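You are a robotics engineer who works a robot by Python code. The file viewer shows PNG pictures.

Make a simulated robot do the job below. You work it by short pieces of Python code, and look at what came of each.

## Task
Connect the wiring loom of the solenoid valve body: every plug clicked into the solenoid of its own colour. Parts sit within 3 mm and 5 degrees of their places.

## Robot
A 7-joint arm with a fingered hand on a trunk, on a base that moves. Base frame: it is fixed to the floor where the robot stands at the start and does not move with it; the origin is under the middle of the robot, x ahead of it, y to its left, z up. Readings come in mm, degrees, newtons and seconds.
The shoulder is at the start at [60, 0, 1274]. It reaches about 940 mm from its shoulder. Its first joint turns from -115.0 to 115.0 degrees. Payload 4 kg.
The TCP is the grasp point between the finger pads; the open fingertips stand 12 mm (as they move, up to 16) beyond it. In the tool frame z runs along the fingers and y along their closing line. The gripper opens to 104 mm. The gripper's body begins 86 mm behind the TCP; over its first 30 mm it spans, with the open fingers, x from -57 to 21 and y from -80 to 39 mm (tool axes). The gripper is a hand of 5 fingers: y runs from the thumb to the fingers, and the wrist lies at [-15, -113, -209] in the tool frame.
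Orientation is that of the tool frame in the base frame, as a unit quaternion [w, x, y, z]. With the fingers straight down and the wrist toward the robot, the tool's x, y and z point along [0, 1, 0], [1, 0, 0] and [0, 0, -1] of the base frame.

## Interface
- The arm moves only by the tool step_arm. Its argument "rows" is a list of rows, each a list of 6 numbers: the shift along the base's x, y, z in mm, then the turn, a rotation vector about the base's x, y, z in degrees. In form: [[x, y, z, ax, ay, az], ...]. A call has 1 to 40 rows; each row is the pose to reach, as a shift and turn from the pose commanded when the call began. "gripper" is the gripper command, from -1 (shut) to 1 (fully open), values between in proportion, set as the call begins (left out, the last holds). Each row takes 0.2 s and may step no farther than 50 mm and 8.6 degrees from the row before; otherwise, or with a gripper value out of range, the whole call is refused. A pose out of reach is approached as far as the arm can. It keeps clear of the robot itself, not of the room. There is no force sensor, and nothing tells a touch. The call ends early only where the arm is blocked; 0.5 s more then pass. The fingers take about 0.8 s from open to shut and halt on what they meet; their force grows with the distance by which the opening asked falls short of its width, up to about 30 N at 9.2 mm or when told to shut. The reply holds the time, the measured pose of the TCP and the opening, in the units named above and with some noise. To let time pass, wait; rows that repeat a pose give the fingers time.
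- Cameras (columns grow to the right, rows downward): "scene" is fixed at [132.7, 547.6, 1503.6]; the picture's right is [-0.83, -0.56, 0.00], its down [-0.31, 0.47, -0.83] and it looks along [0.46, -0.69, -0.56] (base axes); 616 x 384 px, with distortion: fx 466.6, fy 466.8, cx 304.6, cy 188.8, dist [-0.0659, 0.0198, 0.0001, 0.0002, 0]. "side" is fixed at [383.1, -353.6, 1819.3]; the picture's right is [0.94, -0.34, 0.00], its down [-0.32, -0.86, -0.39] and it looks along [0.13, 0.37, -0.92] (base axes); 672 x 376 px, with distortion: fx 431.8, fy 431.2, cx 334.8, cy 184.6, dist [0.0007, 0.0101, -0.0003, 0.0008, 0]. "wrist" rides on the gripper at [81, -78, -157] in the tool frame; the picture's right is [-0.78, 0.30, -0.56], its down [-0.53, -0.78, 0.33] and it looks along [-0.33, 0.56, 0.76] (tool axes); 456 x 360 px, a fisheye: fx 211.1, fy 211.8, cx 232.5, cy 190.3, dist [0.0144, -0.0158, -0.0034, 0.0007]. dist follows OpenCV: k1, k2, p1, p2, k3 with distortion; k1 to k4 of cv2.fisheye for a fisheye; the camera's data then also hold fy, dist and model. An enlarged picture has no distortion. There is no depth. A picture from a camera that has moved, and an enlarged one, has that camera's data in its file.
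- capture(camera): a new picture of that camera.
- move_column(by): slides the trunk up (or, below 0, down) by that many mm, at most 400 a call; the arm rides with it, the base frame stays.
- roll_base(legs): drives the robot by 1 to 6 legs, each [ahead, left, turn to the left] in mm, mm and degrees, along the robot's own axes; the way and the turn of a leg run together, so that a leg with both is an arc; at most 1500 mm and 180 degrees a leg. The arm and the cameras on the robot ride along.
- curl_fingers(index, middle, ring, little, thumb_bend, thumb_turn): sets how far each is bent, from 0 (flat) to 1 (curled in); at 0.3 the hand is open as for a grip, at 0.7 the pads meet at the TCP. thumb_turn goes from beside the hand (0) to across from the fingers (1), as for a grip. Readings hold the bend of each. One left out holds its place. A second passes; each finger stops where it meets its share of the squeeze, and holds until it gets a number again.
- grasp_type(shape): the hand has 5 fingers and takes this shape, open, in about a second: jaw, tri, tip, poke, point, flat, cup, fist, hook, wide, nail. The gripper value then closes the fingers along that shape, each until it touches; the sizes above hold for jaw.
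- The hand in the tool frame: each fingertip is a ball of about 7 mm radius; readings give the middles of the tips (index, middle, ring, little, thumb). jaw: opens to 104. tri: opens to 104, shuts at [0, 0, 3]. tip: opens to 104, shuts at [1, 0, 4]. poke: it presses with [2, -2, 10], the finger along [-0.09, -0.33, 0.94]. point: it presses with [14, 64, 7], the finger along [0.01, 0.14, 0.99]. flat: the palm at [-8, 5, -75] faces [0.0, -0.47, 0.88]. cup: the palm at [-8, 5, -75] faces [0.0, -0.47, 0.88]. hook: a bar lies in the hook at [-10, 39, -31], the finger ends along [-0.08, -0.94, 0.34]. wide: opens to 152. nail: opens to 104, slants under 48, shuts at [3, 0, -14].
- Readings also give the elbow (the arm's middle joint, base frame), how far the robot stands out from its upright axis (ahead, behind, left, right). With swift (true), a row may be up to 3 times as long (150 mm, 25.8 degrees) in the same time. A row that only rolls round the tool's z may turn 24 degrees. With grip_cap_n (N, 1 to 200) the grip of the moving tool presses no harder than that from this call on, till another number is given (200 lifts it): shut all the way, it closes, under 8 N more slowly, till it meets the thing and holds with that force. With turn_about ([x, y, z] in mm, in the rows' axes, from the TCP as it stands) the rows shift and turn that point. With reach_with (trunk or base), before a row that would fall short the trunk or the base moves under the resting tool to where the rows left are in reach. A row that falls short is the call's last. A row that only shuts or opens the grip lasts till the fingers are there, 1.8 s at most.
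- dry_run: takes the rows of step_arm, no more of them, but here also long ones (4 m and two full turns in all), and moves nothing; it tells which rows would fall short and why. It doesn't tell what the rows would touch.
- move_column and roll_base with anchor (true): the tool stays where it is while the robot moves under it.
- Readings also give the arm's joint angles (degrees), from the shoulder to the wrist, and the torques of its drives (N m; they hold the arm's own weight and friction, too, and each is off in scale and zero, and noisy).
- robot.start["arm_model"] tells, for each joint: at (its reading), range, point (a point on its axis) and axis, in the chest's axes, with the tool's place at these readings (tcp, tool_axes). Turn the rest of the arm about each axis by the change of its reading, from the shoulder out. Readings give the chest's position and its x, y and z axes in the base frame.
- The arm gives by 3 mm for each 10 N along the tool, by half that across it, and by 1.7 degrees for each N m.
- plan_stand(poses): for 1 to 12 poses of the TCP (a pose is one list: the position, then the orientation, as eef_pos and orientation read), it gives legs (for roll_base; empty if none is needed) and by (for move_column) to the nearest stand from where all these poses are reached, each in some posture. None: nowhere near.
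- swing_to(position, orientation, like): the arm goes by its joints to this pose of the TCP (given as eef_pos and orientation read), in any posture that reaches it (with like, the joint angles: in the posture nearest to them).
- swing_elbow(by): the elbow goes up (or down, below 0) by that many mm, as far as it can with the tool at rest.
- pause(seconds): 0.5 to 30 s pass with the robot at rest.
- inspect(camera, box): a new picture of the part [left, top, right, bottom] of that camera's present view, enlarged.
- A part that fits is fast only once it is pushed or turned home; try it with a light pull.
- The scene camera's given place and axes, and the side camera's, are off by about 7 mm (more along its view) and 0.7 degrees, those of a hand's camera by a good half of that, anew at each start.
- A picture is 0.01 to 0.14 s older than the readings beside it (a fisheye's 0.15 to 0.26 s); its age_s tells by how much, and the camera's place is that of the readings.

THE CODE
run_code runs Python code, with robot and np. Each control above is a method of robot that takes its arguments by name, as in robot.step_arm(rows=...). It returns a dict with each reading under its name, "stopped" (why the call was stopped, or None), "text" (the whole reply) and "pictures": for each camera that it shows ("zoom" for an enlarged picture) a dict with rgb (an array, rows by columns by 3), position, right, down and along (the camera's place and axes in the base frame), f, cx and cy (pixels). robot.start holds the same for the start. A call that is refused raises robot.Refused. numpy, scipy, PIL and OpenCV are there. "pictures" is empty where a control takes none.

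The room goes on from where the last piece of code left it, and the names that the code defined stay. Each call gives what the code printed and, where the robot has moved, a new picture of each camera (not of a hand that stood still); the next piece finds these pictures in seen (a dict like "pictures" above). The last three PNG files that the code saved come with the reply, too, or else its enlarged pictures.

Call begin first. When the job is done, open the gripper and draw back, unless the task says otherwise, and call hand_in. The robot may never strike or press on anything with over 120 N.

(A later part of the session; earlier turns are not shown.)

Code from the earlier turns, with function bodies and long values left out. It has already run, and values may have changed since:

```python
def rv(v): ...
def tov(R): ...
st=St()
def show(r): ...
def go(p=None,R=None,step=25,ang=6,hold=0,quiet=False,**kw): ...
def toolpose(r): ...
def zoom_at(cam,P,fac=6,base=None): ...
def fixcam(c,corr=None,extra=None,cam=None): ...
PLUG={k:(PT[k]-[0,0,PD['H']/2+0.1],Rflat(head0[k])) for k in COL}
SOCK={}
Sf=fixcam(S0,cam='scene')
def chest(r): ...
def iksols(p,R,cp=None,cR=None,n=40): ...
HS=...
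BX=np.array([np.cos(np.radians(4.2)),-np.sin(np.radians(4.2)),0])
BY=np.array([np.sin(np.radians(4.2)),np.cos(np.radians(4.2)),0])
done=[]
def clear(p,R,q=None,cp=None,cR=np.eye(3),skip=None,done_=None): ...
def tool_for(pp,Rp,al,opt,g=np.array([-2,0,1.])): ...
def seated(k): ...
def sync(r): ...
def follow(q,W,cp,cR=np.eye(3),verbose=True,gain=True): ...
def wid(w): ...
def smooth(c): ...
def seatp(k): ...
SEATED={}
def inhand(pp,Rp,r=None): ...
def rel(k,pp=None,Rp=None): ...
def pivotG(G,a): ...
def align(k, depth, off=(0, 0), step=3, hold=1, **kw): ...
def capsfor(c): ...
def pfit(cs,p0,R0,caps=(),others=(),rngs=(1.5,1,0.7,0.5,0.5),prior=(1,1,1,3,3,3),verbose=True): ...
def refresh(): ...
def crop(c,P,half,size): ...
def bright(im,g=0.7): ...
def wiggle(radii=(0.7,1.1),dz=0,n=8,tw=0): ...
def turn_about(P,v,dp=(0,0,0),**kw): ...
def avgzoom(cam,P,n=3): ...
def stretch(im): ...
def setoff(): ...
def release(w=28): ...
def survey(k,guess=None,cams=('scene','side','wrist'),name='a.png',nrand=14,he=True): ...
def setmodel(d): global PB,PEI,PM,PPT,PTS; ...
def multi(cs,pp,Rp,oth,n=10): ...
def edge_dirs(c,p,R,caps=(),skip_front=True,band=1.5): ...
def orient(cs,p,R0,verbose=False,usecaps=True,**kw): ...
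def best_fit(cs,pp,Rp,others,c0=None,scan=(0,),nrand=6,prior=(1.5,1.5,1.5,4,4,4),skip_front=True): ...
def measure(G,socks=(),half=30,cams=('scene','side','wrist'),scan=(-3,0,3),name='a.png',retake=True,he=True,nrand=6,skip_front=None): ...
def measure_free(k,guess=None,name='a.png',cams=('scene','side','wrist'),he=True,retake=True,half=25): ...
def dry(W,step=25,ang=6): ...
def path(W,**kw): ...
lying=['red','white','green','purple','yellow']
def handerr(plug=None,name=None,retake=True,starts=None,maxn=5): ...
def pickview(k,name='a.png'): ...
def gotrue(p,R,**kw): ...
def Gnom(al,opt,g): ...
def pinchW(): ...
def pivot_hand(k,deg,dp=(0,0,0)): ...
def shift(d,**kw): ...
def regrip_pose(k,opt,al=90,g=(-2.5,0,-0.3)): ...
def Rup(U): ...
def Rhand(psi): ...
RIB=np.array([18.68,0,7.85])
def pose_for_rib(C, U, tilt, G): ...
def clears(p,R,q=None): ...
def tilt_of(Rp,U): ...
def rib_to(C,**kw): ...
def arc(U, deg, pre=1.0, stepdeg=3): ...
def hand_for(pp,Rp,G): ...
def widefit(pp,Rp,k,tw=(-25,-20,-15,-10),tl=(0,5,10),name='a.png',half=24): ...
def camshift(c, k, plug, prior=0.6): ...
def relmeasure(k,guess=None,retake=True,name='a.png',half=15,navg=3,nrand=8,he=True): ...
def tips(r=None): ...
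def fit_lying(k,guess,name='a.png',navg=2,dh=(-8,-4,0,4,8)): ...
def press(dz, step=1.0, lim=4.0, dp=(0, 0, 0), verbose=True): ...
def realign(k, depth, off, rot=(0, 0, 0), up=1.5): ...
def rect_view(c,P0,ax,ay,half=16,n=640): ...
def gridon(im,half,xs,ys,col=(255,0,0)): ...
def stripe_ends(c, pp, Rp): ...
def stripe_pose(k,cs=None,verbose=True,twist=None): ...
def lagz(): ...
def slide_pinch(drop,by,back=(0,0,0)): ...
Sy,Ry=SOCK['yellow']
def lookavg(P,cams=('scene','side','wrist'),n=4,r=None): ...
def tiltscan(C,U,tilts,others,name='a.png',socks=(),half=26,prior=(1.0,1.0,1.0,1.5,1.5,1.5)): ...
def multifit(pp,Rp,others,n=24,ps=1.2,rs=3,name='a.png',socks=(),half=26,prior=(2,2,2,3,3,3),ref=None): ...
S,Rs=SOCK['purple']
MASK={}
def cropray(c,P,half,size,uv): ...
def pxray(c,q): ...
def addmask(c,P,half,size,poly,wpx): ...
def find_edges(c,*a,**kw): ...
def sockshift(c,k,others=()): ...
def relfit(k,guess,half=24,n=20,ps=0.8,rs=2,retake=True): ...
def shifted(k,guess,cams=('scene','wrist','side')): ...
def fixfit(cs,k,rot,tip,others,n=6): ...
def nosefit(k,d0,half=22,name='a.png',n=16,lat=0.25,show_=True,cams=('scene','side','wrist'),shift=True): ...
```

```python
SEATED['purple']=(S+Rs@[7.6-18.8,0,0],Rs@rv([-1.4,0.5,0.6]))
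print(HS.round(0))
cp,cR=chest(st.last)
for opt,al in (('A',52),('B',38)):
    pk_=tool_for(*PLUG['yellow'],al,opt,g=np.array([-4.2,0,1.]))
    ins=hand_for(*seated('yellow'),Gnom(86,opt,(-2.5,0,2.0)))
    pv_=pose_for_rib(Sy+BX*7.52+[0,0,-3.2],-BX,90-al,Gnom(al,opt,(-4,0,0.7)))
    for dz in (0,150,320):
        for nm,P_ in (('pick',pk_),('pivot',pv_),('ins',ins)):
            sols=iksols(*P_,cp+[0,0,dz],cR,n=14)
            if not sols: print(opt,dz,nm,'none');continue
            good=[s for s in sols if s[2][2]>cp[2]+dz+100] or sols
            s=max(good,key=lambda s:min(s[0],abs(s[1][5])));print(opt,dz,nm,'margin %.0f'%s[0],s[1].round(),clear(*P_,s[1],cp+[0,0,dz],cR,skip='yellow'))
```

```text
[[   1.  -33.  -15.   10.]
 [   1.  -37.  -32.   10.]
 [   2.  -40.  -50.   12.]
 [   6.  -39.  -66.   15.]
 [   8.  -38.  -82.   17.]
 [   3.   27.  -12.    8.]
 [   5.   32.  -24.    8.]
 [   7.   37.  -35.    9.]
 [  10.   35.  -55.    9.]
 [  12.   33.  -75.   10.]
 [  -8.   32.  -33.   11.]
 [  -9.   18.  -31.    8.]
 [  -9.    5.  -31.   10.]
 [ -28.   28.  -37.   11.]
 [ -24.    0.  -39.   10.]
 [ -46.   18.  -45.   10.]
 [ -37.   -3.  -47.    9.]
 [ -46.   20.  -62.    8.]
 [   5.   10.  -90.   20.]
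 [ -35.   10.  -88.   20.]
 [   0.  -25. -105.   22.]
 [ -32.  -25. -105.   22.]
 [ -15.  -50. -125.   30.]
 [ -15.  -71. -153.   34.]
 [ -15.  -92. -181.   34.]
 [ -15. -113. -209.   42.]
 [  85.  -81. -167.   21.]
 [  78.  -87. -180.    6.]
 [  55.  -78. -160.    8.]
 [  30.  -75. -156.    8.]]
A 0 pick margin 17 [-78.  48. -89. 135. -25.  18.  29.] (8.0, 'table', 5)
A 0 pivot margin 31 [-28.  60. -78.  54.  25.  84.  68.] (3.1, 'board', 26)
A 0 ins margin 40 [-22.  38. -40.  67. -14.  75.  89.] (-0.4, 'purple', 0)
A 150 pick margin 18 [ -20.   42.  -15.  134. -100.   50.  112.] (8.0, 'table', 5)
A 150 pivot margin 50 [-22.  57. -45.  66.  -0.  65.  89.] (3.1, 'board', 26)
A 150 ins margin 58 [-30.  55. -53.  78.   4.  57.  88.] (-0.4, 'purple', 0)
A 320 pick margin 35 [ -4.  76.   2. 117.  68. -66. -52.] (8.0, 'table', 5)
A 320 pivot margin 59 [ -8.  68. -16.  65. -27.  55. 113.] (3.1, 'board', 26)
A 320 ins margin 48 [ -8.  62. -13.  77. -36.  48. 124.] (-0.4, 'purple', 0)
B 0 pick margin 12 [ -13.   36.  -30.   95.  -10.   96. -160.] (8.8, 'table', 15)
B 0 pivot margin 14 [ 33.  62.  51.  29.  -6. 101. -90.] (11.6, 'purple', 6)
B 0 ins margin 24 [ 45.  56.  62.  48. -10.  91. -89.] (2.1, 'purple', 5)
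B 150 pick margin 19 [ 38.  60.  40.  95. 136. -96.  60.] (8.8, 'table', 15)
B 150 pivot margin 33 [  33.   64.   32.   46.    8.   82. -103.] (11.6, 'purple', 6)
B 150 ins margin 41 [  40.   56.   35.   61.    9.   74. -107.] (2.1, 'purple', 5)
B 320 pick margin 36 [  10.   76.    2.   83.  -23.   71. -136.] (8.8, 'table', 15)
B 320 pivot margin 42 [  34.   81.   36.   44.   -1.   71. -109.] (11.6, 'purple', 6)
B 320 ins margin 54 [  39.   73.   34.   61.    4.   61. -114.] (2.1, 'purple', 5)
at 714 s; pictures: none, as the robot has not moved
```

```python
W=[(st.p,st.R),(np.array([670,-80,1070.]),Rhand(45)),(np.array([640,-130,1060.]),Rhand(85))]
q=follow(np.array(st.last['joint angles']),W,cp,cR)
path(W[1:],step=25,ang=6)
r=robot.move_column(by=300,anchor=True);sync(r);show(r);print(r['text'][:300])
cp,cR=chest(st.last);print(cp)
al=38
pk=tool_for(*PLUG['yellow'],al,'B',g=np.array([-4.2,0,1.]))
Wm=[(st.p,st.R),(np.array([540,-200,1020.]),rv(tov(pk[1]@st.R.T)*0.55)@st.R),(pk[0]+[0,0,60],pk[1])]
follow(np.array(st.last['joint angles']),Wm+[pk],cp,cR)
dry(Wm[1:]+[pk])
```

```text
[ 670.  -80. 1070.] [ 17.  16.   5.  76.  31.  70. -64.] clear (104.1, 'white', 5) margin 26 maxstep 7
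[ 640. -130. 1060.] [  24.   27.    6.   62.   34.   99. -100.] clear (110.1, 'white', 5) margin 16 maxstep 7
t 716.4 pos [670.0, -79.0, 1069.1] dp [ 0.   1.  -0.9] dR [-0.02  0.26  0.08] w 31.1 q [19.1, 15.3, 7.4, 76.2, 30.6, 69.7, -63.3] stop None
t 718.4 pos [639.7, -129.1, 1059.1] dp [-0.3  0.9 -0.9] dR [ 0.11 -0.    0.3 ] w 31.1 q [27.9, 26.8, 12.4, 62.5, 30.9, 98.2, -98.9] stop None
t 723.3 pos [640.6, -129.2, 1060.3] dp [0. 0. 0.] dR [0. 0. 0.] w 31.1 q [28.6, 44.4, 12.0, 87.4, 31.1, 62.6, -122.2] stop None
t: 723.3
eef_pos: [640.6, -129.2, 1060.3]
orientation: [0.0, 0.041, 0.999, 0.001]
grip_width: 31.1
shape: tip
bend: [0.57, 0.93, 0.95, 0.96, 0.57, 1.0]
fingertips: [[0.2, 23.2, 3.5], [-7.6, -4.4, -47.3], [-24.5, -7.5, -56.0], [-37.0, -8.4, -62.1], [0.2, -24.6, 2.5]]
joint angles: [28.6, 44.4, 12.0, 
[ 110.9  -69.3 1246.4]
[ 540. -200. 1020.] [  19.   51.    2.   84.    4.   81. -136.] clear (121.2, 'purple', 15) margin 34 maxstep 3
[ 472. -226.  933.] [   7.   63.   -3.   91.  -18.   74. -141.] clear (68.8, 'table', 15) margin 31 maxstep 3
[ 472. -226.  873.] [   7.   72.   -2.   86.  -19.   71. -139.] clear (8.8, 'table', 15) margin 31 maxstep 3
every row is in reach
fingertips at the last pose, as now bent (base frame): [[449.0, -220.0, 870.0], [488.0, -196.0, 905.0], [498.0, -179.0, 902.0], [504.0, -168.0, 899.0], [493.0, -238.0, 871.0]]
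at 723 s; pictures: scene, wrist, side
```

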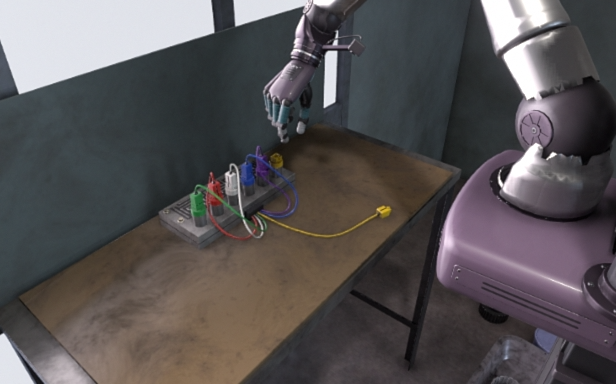

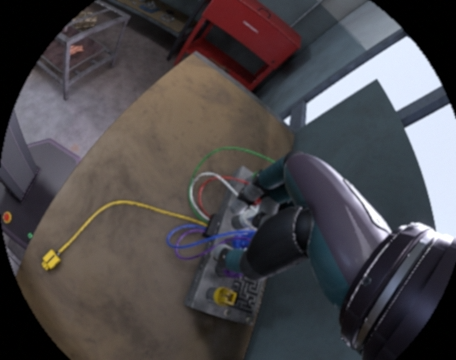

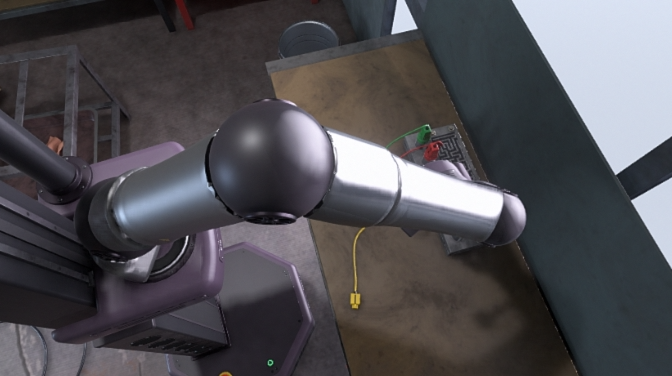

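```python
path(Wm[1:],step=25,ang=6)
st.off=np.array([1.0,-1.0,0.3]);st.he=np.zeros(6)
G=pickview('yellow','b.png');setoff()
go(pk[0]-st.off+[0,0,9],pk[1],step=10,hold=1)
G=pickview('yellow');tips()
```

```text
t 725.4 pos [538.6, -199.3, 1019.6] dp [-1.4  0.7 -0.4] dR [-0.37  0.02 -0.07] w 31.1 q [21.4, 50.7, 5.9, 84.5, 1.0, 80.6, -133.5] stop None
t 727.4 pos [470.8, -227.3, 934.3] dp [-0.95 -0.82  0.85] dR [-0.37 -0.33 -0.05] w 31.1 q [9.4, 63.2, 0.6, 91.3, -21.0, 74.3, -138.0] stop None
settled by [-0.38 -1.36 -0.09]
no landmarks seen
alpha 38.2 tool y in plug [-0.   -1.   -0.01] index [ -3.82 -22.88  61.19] thumb [-4.37 24.91 62.26]
offset true - commanded [ 1.  -1.   0.3]
t 729.2 pos [470.9, -225.7, 881.3] dp [ 0.15 -0.22 -0.85] dR [-0.31 -0.16 -0.02] w 31.1 q [9.2, 71.0, 0.7, 87.0, -21.5, 71.2, -136.4] stop None
settled by [-1.27 -1.35  2.05]
hand err [ 0.48  0.42 -0.87  0.   -0.03  0.03] sd [0.45 0.11 0.93] score 183 of [('yellowL', 240)] true-cmd [-0.64 -1.14  0.32]
alpha 38.3 tool y in plug [ 0.   -1.   -0.01] index [ -3.55 -25.64   9.9 ] thumb [-4.21 22.15 11.  ]
729.2 [469.63472821874774, -227.04676590626488, 883.3505727051554] idx [0.2, 23.2, 3.5] th [0.2, -24.6, 2.5] w 31.1 bend [0.57, 0.93, 0.95, 0.96, 0.57, 1.0]
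at 729 s; pictures: scene, wrist, side, b.png, a.png
```

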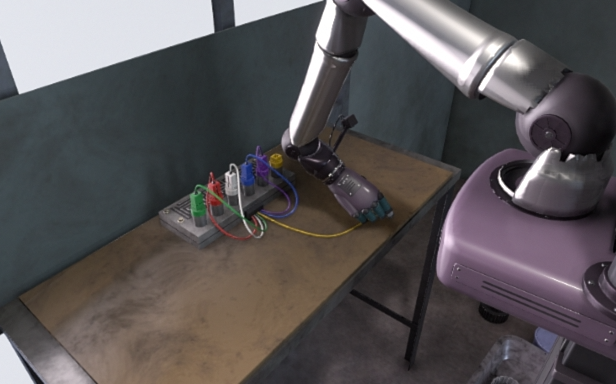

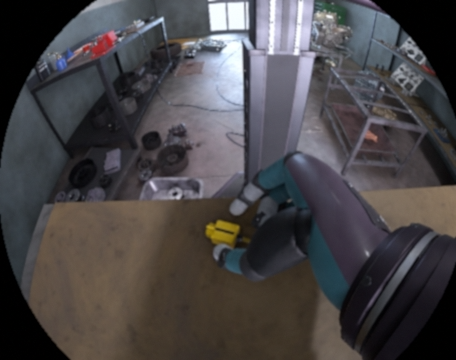

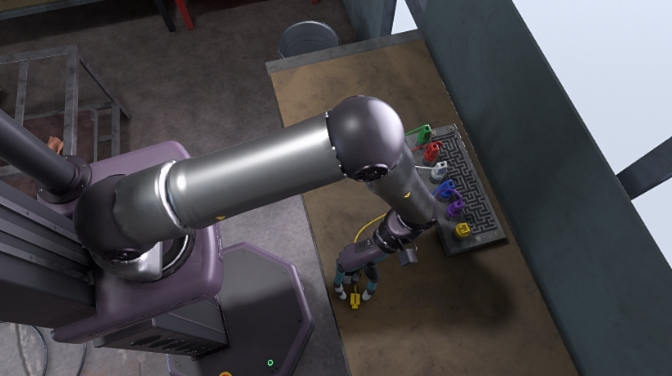

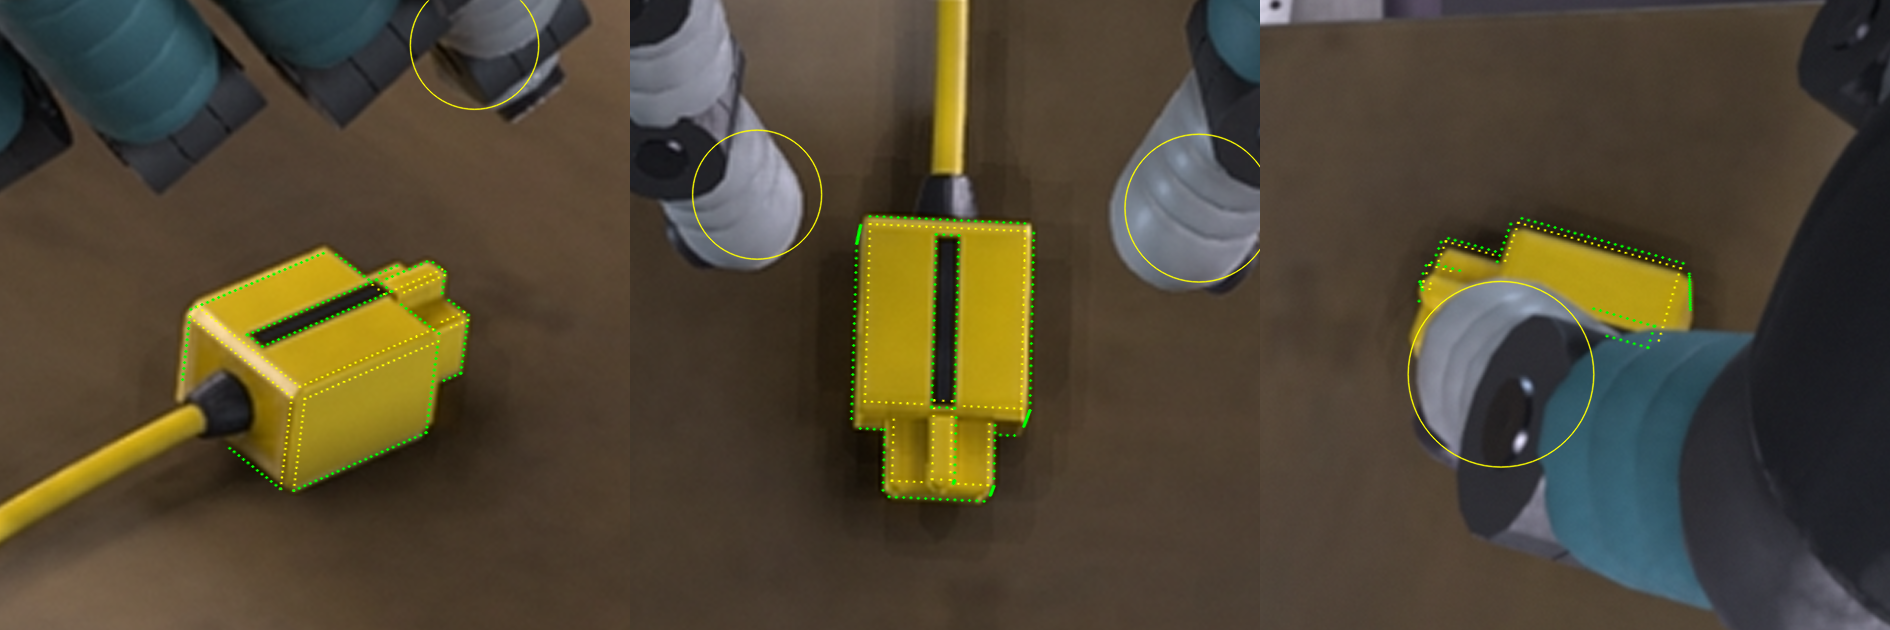

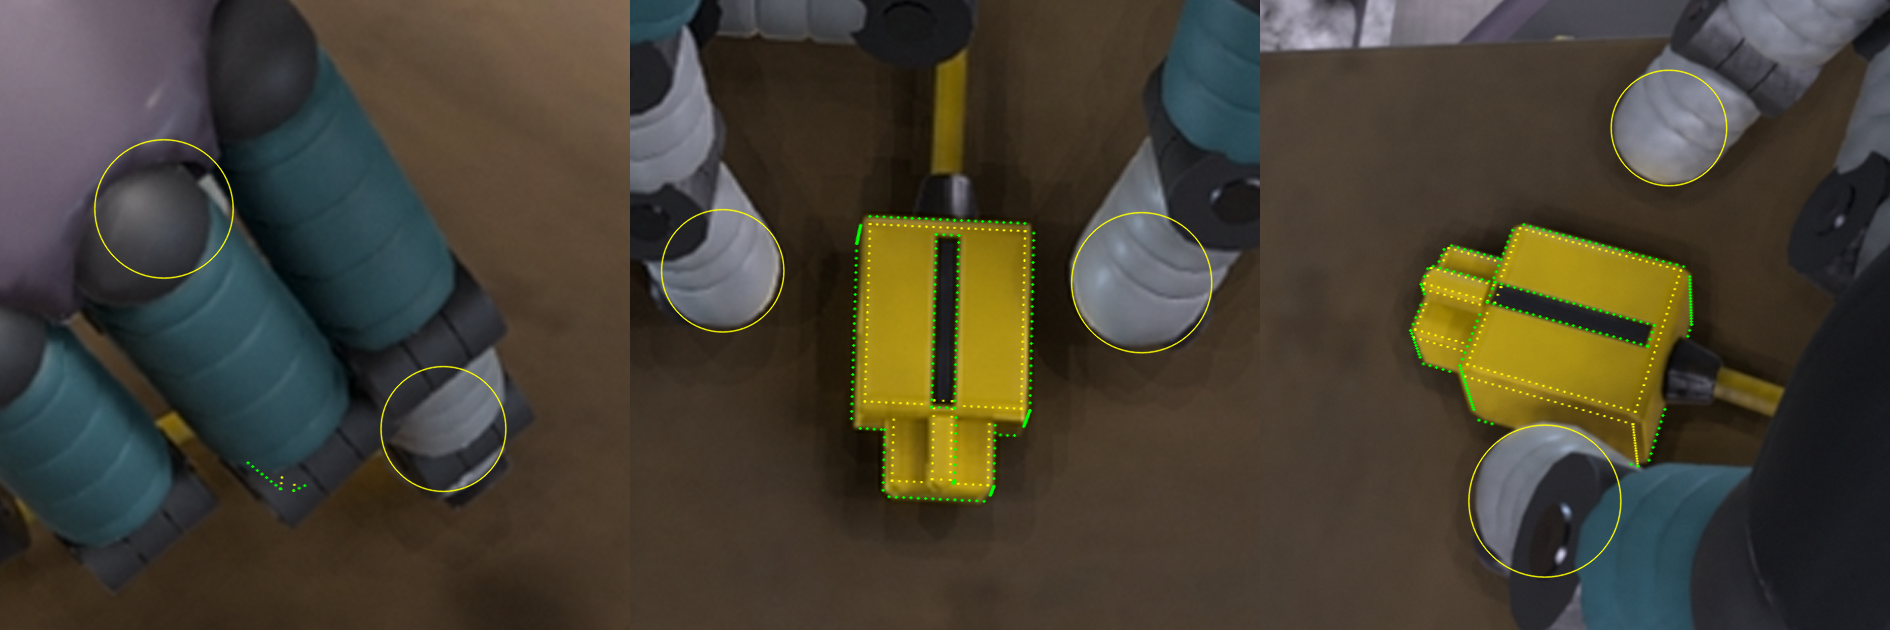

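```python
pp,Rp=PLUG['yellow']
go(st.p+Rp[:,1]*1.7-Rp[:,0]*0.5+[0,0,-4],step=2,quiet=True)
go(st.p+[0,0,-5.3],step=2,hold=2);tips()
go(gripper=-1,grip_cap_n=5,hold=4,quiet=True);tips()
go(gripper=-1,grip_cap_n=9,hold=3,quiet=True);tips()
st.off=np.array([-0.5,-1.1,0.3])
refresh();st.he=np.r_[st.p+st.off-toolpose(st.last)[0],0,0,0]
G=inhand(*PLUG['yellow'])
lying.remove('yellow')
go(st.p+[0,0,12],step=3,hold=1);tips()
refresh();st.he=np.r_[st.p+st.off-toolpose(st.last)[0],0,0,0]
G=measure(G,half=30,he=False,scan=(-6,-3,0,3,6));tips()
```

```text
t 732.0 pos [472.7, -225.1, 874.3] dp [0.18 0.57 1.45] dR [-0.37 -0.33 -0.05] w 36.2 q [9.2, 72.4, 0.8, 85.6, -21.6, 71.1, -136.4] stop None
732.0 [472.7, -225.1, 874.3] idx [-0.2, 24.2, 2.8] th [0.8, -24.0, 3.0] w 36.2 bend [0.57, 0.93, 0.95, 0.96, 0.57, 1.0]
733.3 [472.2, -225.5, 873.8] idx [1.1, 17.5, 2.4] th [1.4, -15.1, 1.8] w 25.9 bend [0.63, 0.98, 0.99, 1.0, 0.62, 1.0]
734.8 [472.2, -225.2, 874.1] idx [1.1, 15.8, 3.6] th [1.3, -13.9, 2.8] w 19.7 bend [0.63, 1.0, 1.0, 1.0, 0.63, 1.0]
settled by [-0.53 -1.5   0.53]
alpha 38.3 tool y in plug [-0.   -1.   -0.01] index [ -3.41 -16.44   1.13] thumb [-3.72 13.26  2.03]
t 736.0 pos [473.2, -225.5, 883.9] dp [ 0.68  0.17 -0.95] dR [-0.37 -0.33 -0.05] w 17.5 q [9.4, 70.8, 0.8, 86.7, -21.6, 71.7, -136.7] stop None
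736.0 [473.2, -225.5, 883.9] idx [1.1, 15.8, 3.6] th [0.3, -13.8, 2.5] w 17.5 bend [0.62, 0.99, 1.0, 1.0, 0.65, 1.0]
settled by [-0.53 -0.54  1.34]
edge score 312 -> 307 [224, 173] dir-fit change [ 0.33 -0.96  0.58] sd [1.47 1.22 0.28] rms 0.45
alpha 37.5 tool y in plug [-0.04 -1.   -0.01] index [ -4.69 -14.42   0.91] thumb [-4.93 15.21  1.52]
736.0 [472.66704219951663, -226.0398659929857, 885.2389599534669] idx [1.1, 15.8, 3.6] th [0.3, -13.8, 2.5] w 17.5 bend [0.62, 0.99, 1.0, 1.0, 0.65, 1.0]
at 736 s; pictures: scene, wrist, side, a.png
```

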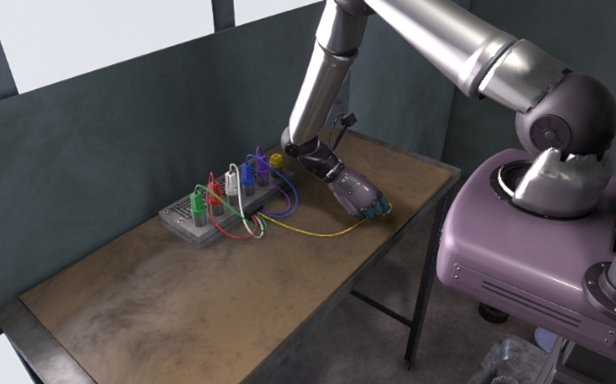

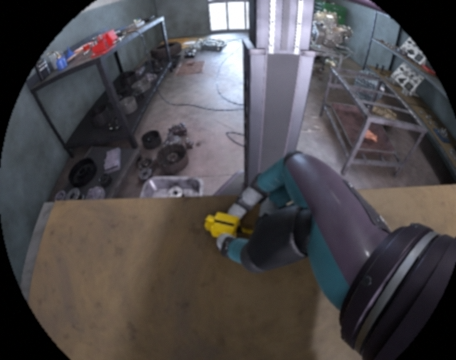

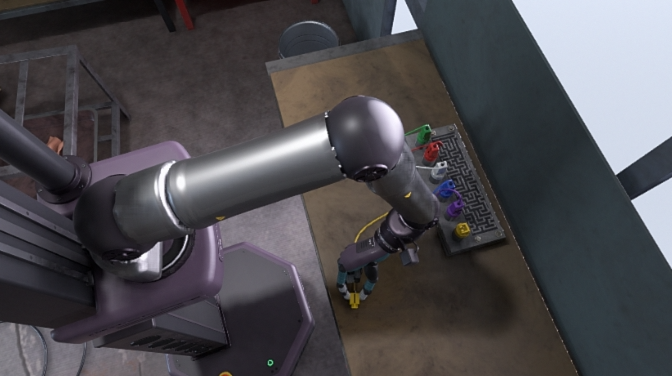

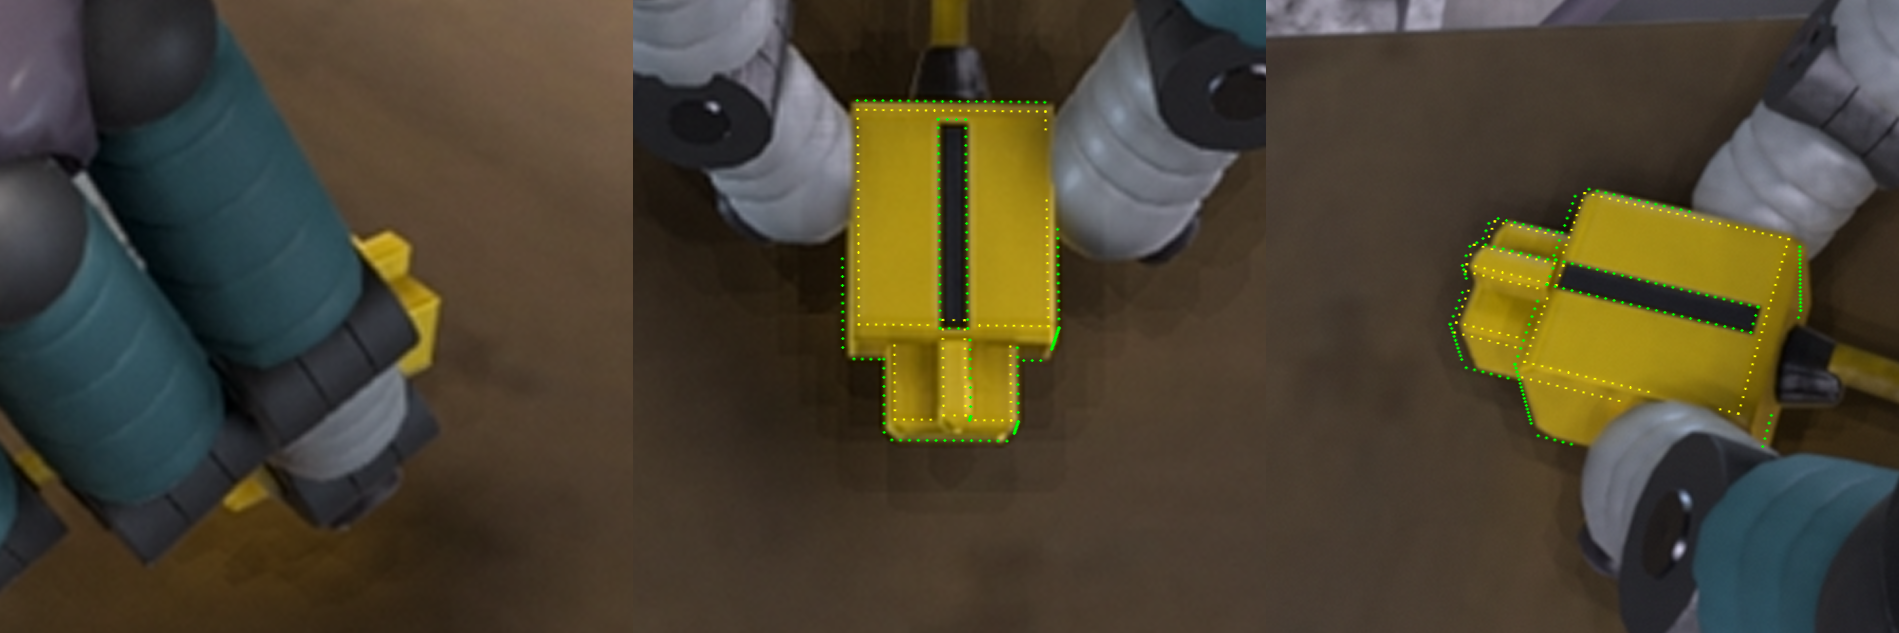

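```python
k='yellow';U=-BX;S,Rs=SOCK['yellow']
Cw=Sy+BX*7.52-BY*2.0+np.array([0,0,-3.2])
pv=pose_for_rib(Cw,U,48,G)
R0=st.R.copy();dR=tov(pv[1]@R0.T);print(dR,pv[0])
W=[(st.p+np.array([15,5,45.]),R0),(np.array([560,-215,985.]),rv(dR*0.45)@R0),(np.array([640,-205,1015.]),rv(dR*0.85)@R0)]
follow(np.array(st.last['joint angles']),[(st.p,st.R)]+W+[(pv[0]+[5,0,45],pv[1]),pv],cp,cR)
path(W,step=14,ang=4);tips()
c=zoom_at('scene',np.array([660,-140,930.]),3,Sf)
```

```text
[ 24.18 -38.48 -70.4 ] [ 759.63 -189.36  961.26]
[ 488. -221.  930.] [   9.   65.    1.   87.  -21.   77. -138.] clear (31.4, 'table', 15) margin 34 maxstep 2
[ 560. -215.  985.] [  22.   57.    5.   79.    2.   79. -136.] clear (72.2, 'table', 15) margin 34 maxstep 2
[ 640. -205. 1015.] [  31.   54.    8.   76.   24.   71. -131.] clear (89.4, 'purple', 13) margin 34 maxstep 3
[ 765. -189. 1006.] [  25.   67.    7.   52.   33.   72. -121.] clear (41.5, 'purple', 5) margin 34 maxstep 3
[ 760. -189.  961.] [  25.   71.    6.   53.   34.   69. -124.] clear (14.2, 'purple', 6) margin 34 maxstep 3
t 737.4 pos [485.7, -221.5, 930.0] dp [-1.82 -0.83  0.15] dR [-0.37 -0.33 -0.05] w 17.5 q [8.4, 65.0, 0.7, 87.7, -20.2, 76.3, -138.2] stop None
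t 739.9 pos [559.2, -216.1, 984.9] dp [-0.8 -1.1 -0.1] dR [-0.01 -0.07  0.02] w 17.3 q [23.3, 57.0, 6.6, 79.0, 0.6, 78.5, -135.4] stop None
t 742.7 pos [637.9, -206.2, 1012.8] dp [-2.1 -1.2 -2.2] dR [ 0.05 -0.   -0.13] w 17.3 q [32.8, 54.5, 11.3, 76.4, 21.2, 69.6, -129.6] stop None
742.7 [637.9, -206.2, 1012.8] idx [1.1, 16.2, 4.0] th [0.3, -13.8, 2.5] w 17.3 bend [0.62, 0.99, 1.0, 1.0, 0.65, 1.0]
at 743 s; pictures: scene, wrist, side, 2322_zoom.png
```

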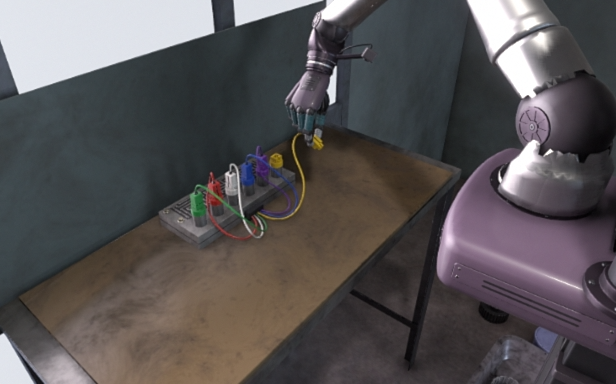

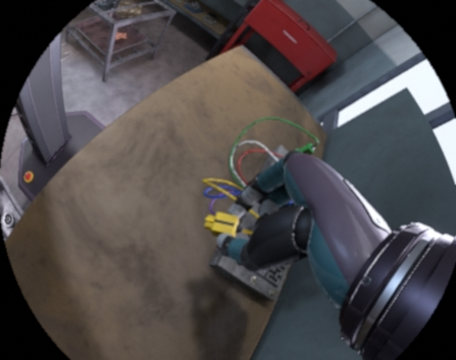

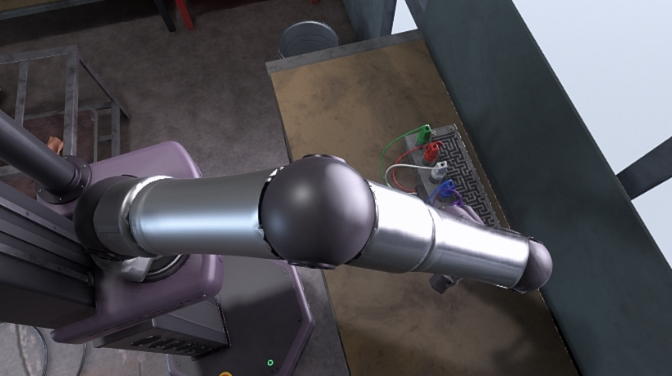

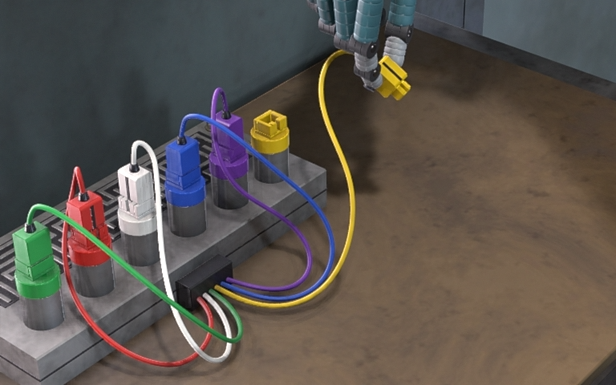

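```python
path([(np.array([680,-172,1003.]),pv[1])],step=10,ang=4);tips()
c1=zoom_at('scene',np.array([690,-140,930.]),4,Sf)
path([(np.array([712,-168,1000.]),pv[1])],step=8,ang=4);tips()
c2=zoom_at('scene',np.array([690,-140,930.]),4,Sf)
```

```text
t 744.5 pos [680.0, -173.2, 1001.8] dp [ 0.  -1.2 -1.2] dR [-0.24  0.28  0.2 ] w 16.6 q [33.3, 56.0, 15.0, 78.2, 29.2, 59.1, -127.2] stop None
744.5 [680.0, -173.2, 1001.8] idx [1.1, 16.2, 4.0] th [0.6, -14.1, 2.6] w 16.6 bend [0.62, 0.99, 1.0, 1.0, 0.65, 1.0]
t 745.9 pos [710.1, -168.5, 999.8] dp [-1.9 -0.5 -0.2] dR [-0.24  0.28  0.2 ] w 16.6 q [30.8, 59.8, 14.8, 70.7, 28.3, 61.4, -124.0] stop None
745.9 [710.1, -168.5, 999.8] idx [1.1, 16.2, 4.0] th [0.6, -14.1, 2.6] w 16.6 bend [0.62, 0.99, 1.0, 1.0, 0.65, 1.0]
at 746 s; pictures: scene, wrist, side, 2325_zoom.png, 2327_zoom.png
```

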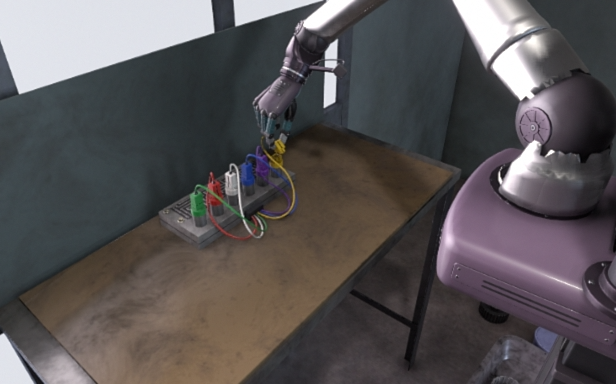

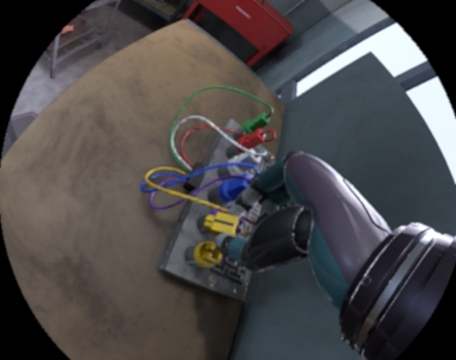

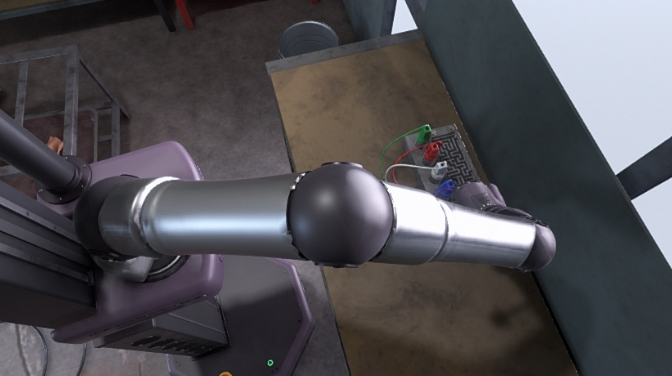

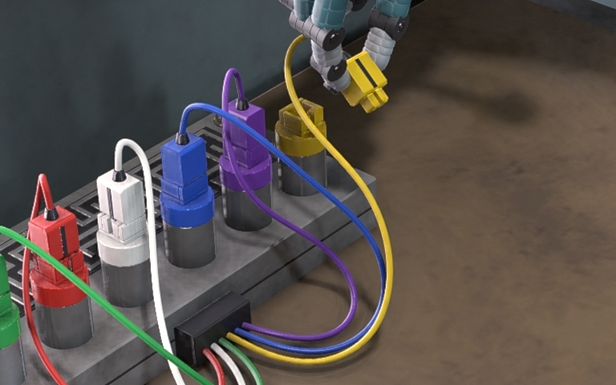

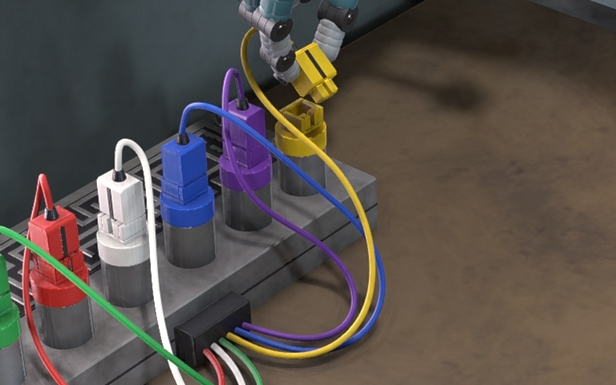

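```python
path([(np.array([742,-170,997.]),pv[1])],step=7,ang=4);tips()
c1=zoom_at('scene',np.array([700,-140,930.]),4,Sf)
path([(np.array([764,-178,985.]),pv[1])],step=6,ang=4);tips()
c2=zoom_at('scene',np.array([700,-140,930.]),4,Sf)
base=fixcam(robot.capture(camera='wrist')['pictures']['wrist'],cam='wrist');c3=zoom_at('wrist',np.array([725,-160,950.]),3,base)
```

```text
t 747.5 pos [740.9, -169.9, 997.5] dp [-1.1  0.1  0.5] dR [-0.25  0.17  0.2 ] w 16.6 q [28.7, 63.9, 14.4, 62.1, 27.4, 64.6, -121.0] stop None
747.5 [740.9, -169.9, 997.5] idx [1.1, 16.2, 4.0] th [0.6, -14.1, 2.6] w 16.6 bend [0.62, 0.99, 1.0, 1.0, 0.65, 1.0]
t 749.0 pos [762.9, -176.8, 984.8] dp [-1.1  1.2 -0.2] dR [-0.24  0.28  0.2 ] w 16.6 q [27.6, 68.8, 14.0, 54.2, 26.6, 67.3, -119.6] stop None
749.0 [762.9, -176.8, 984.8] idx [1.1, 16.2, 4.0] th [0.6, -14.1, 2.6] w 16.6 bend [0.62, 0.99, 1.0, 1.0, 0.65, 1.0]
at 749 s; pictures: scene, wrist, side, 2330_zoom.png, 2332_zoom.png, 2334_zoom.png
```

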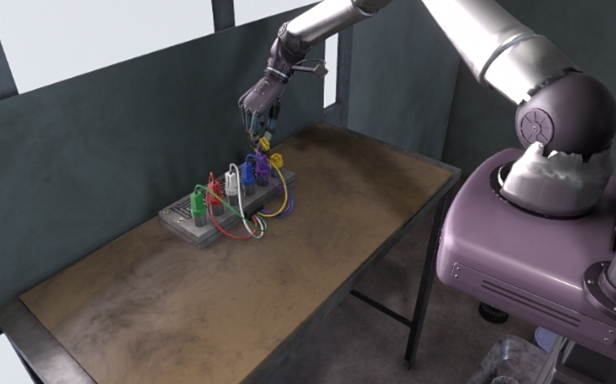

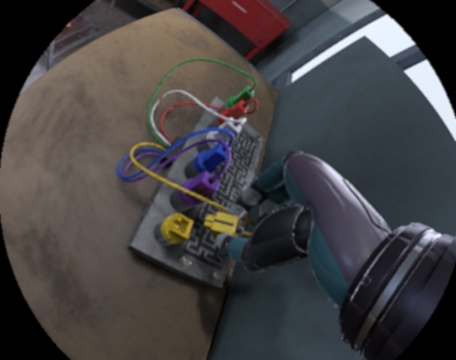

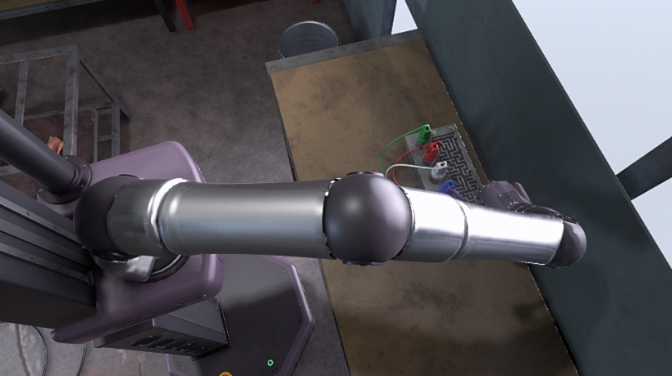

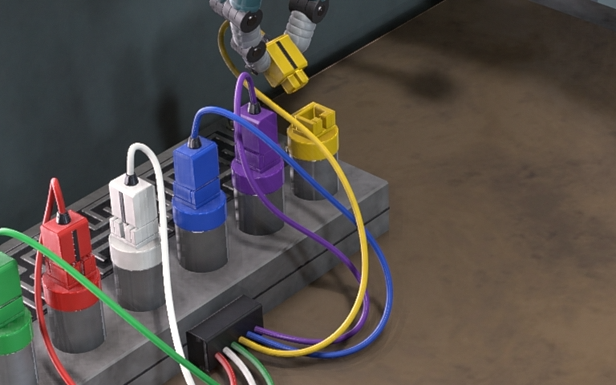

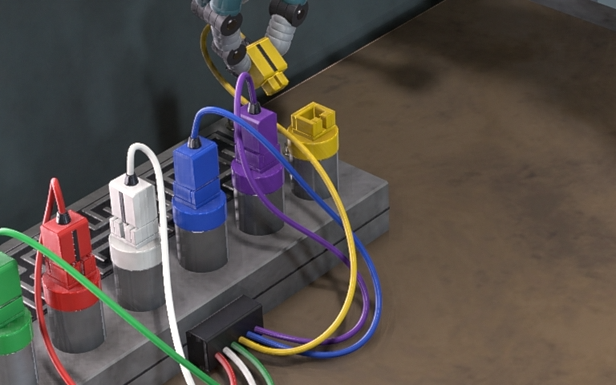

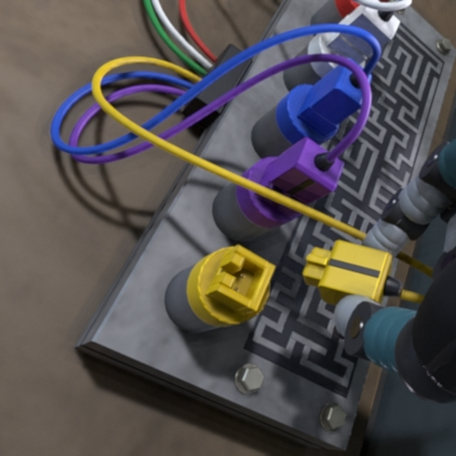

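```python
st.off=np.array([-0.8,-0.5,0.2])
path([(pv[0]-st.off-U*7+np.array([0,0,7.]),pv[1])],step=5,ang=4)
G=measure(G,socks=('yellow',),half=32)
print(G);tips()
pp,Rp=st.plug;print('rib-Cw in (BX,BY,z)',np.c_[BX,BY,[0,0,1]].T@(pp+Rp@RIB-Cw))
```

```text
t 750.4 pos [767.8, -190.6, 967.7] dp [ 0.39 -1.23 -0.36] dR [-0.24  0.28  0.2 ] w 16.6 q [28.0, 72.0, 13.8, 50.5, 26.2, 68.3, -120.2] stop None
settled by [-1.27  0.47  0.96]
side hidden by arm
hand err [ 1.1  -1.03  0.18  0.06  0.02 -0.15] sd [0.19 0.23 0.43] score 274 of [('yellowS', 161), ('purpleP', 78), ('blueP', 47), ('whiteP', 40), ('redP', 65)] true-cmd [ 0.22 -1.79  0.78]
edge score 305 -> 294 [207, 200] dir-fit change [2.89 0.75 0.35] sd [2.93 0.7  0.35] rms 1.06
alpha 36.7 tool y in plug [-0.01 -1.    0.04] index [ -4.47 -14.06   3.09] thumb [-5.36 16.26  2.57]
nose tip in socket frame (depth, w, u) [  2.77   2.12 -21.35] turn about (n,w,u) [  3.49 -49.15   0.05]
(array([3.09, 1.96, 8.54]), array([[ 0.8 ,  0.02,  0.6 ],
       [-0.01, -1.  ,  0.04],
       [ 0.6 , -0.04, -0.8 ]]))
750.4 [766.5272096549194, -190.12960192703713, 968.6586524122224] idx [1.1, 16.2, 4.0] th [0.6, -14.1, 2.6] w 16.6 bend [0.62, 0.99, 1.0, 1.0, 0.65, 1.0]
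rib-Cw in (BX,BY,z) [8.81 0.33 6.44]
at 750 s; pictures: scene, wrist, side, a.png
```

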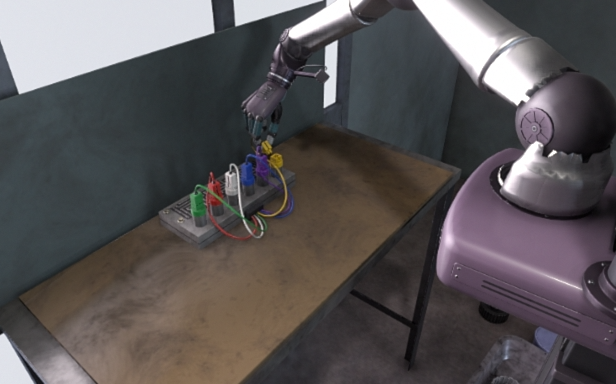

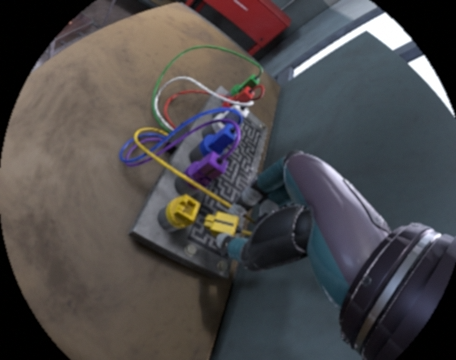

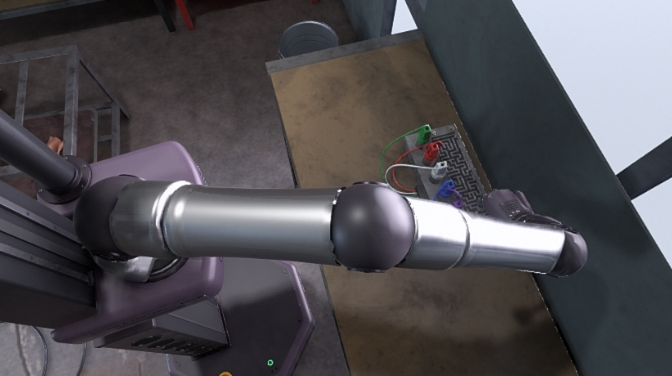

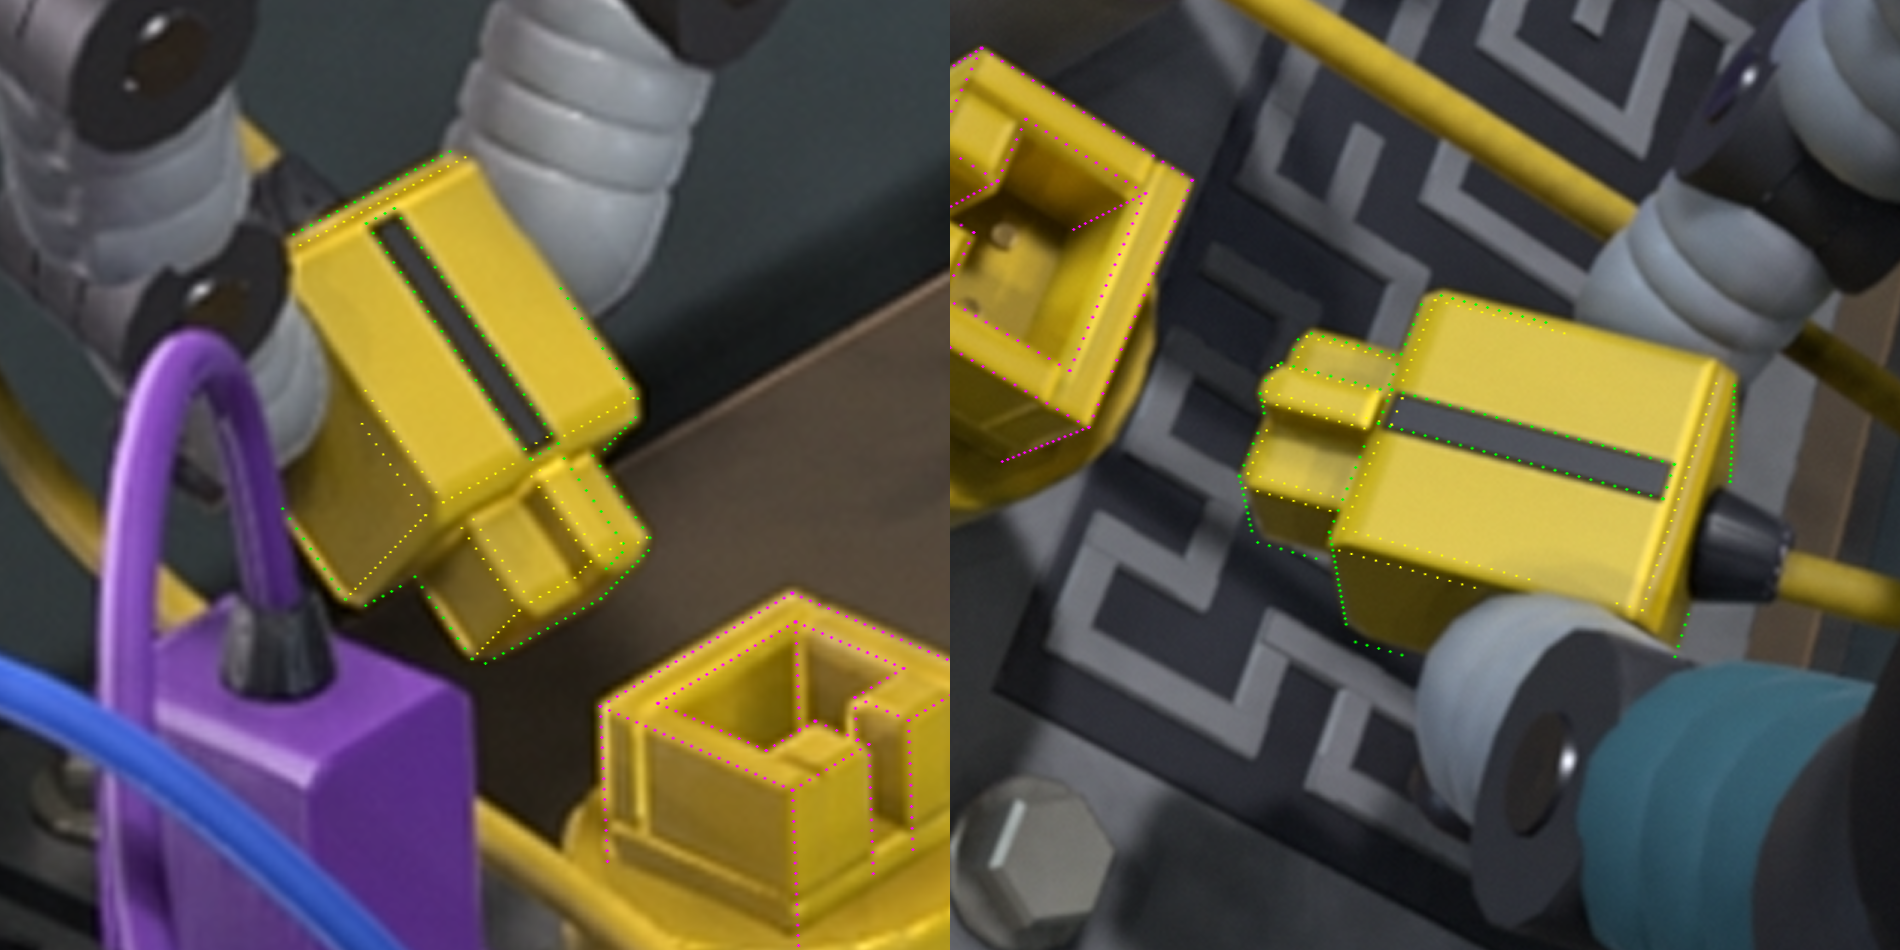

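```python
setoff()
rib_to(Cw-U*4,step=3,hold=1)
shift(U*3.7,step=1.5,hold=1)
arc(U,25,pre=1.3);tips()
Gg=pivotG(G,23)
G=measure(Gg,socks=('yellow',),half=30,scan=(-12,-8,-4,0,4,8))
pp,Rp=st.plug;print('rib-Cw in (BX,BY,z)',np.c_[BX,BY,[0,0,1]].T@(pp+Rp@RIB-Cw));tips()
```

```text
offset true - commanded [ 0.22 -1.79  0.78]
rib move [-4.82  0.02 -6.44]
t 751.5 pos [761.9, -190.8, 962.0] dp [-0.69 -1.45  0.38] dR [-0.13  0.16  0.2 ] w 16.6 q [28.4, 72.0, 13.9, 52.0, 26.2, 67.2, -121.1] stop None
t 752.4 pos [758.3, -188.2, 961.5] dp [-0.6   0.88 -0.12] dR [-0.25  0.17  0.2 ] w 16.6 q [28.7, 71.4, 14.0, 53.3, 26.3, 66.6, -121.5] stop None
t 754.7 pos [750.9, -188.2, 968.0] dp [-0.11  0.3  -1.57] dR [-0.25  0.17  0.2 ] w 16.8 q [29.4, 69.3, 14.3, 56.3, 26.4, 65.8, -121.9] stop None
arc shift [-7.9   0.58  7.95]
754.7 [750.9, -188.2, 968.0] idx [1.1, 16.2, 4.0] th [0.2, -13.8, 3.0] w 16.8 bend [0.62, 0.99, 1.0, 1.0, 0.65, 1.0]
settled by [-0.56 -0.61 -0.17]
side hidden by arm
hand err [ 1.3  -1.13  1.01  0.07  0.01 -0.1 ] sd [0.22 0.22 0.42] score 265 of [('yellowS', 163), ('purpleP', 79), ('blueP', 51), ('whiteP', 44), ('redP', 65)] true-cmd [ 0.64 -1.44 -0.73]
edge score 253 -> 247 [156, 169] dir-fit change [ 1.54  0.39 -0.18] sd [1.14 0.76 0.47] rms 0.41
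alpha 59.0 tool y in plug [-0.03 -1.   -0.03] index [ -3.97 -14.01   2.58] thumb [-4.33 16.01  3.22]
nose tip in socket frame (depth, w, u) [  7.06   2.41 -13.8 ] turn about (n,w,u) [ -0.47 -26.8   -0.02]
rib-Cw in (BX,BY,z) [-0.67 -0.46 -0.22]
754.7 [750.344737725333, -188.8062582963256, 967.8286988154717] idx [1.1, 16.2, 4.0] th [0.2, -13.8, 3.0] w 16.8 bend [0.62, 0.99, 1.0, 1.0, 0.65, 1.0]
at 755 s; pictures: scene, wrist, side, a.png
```

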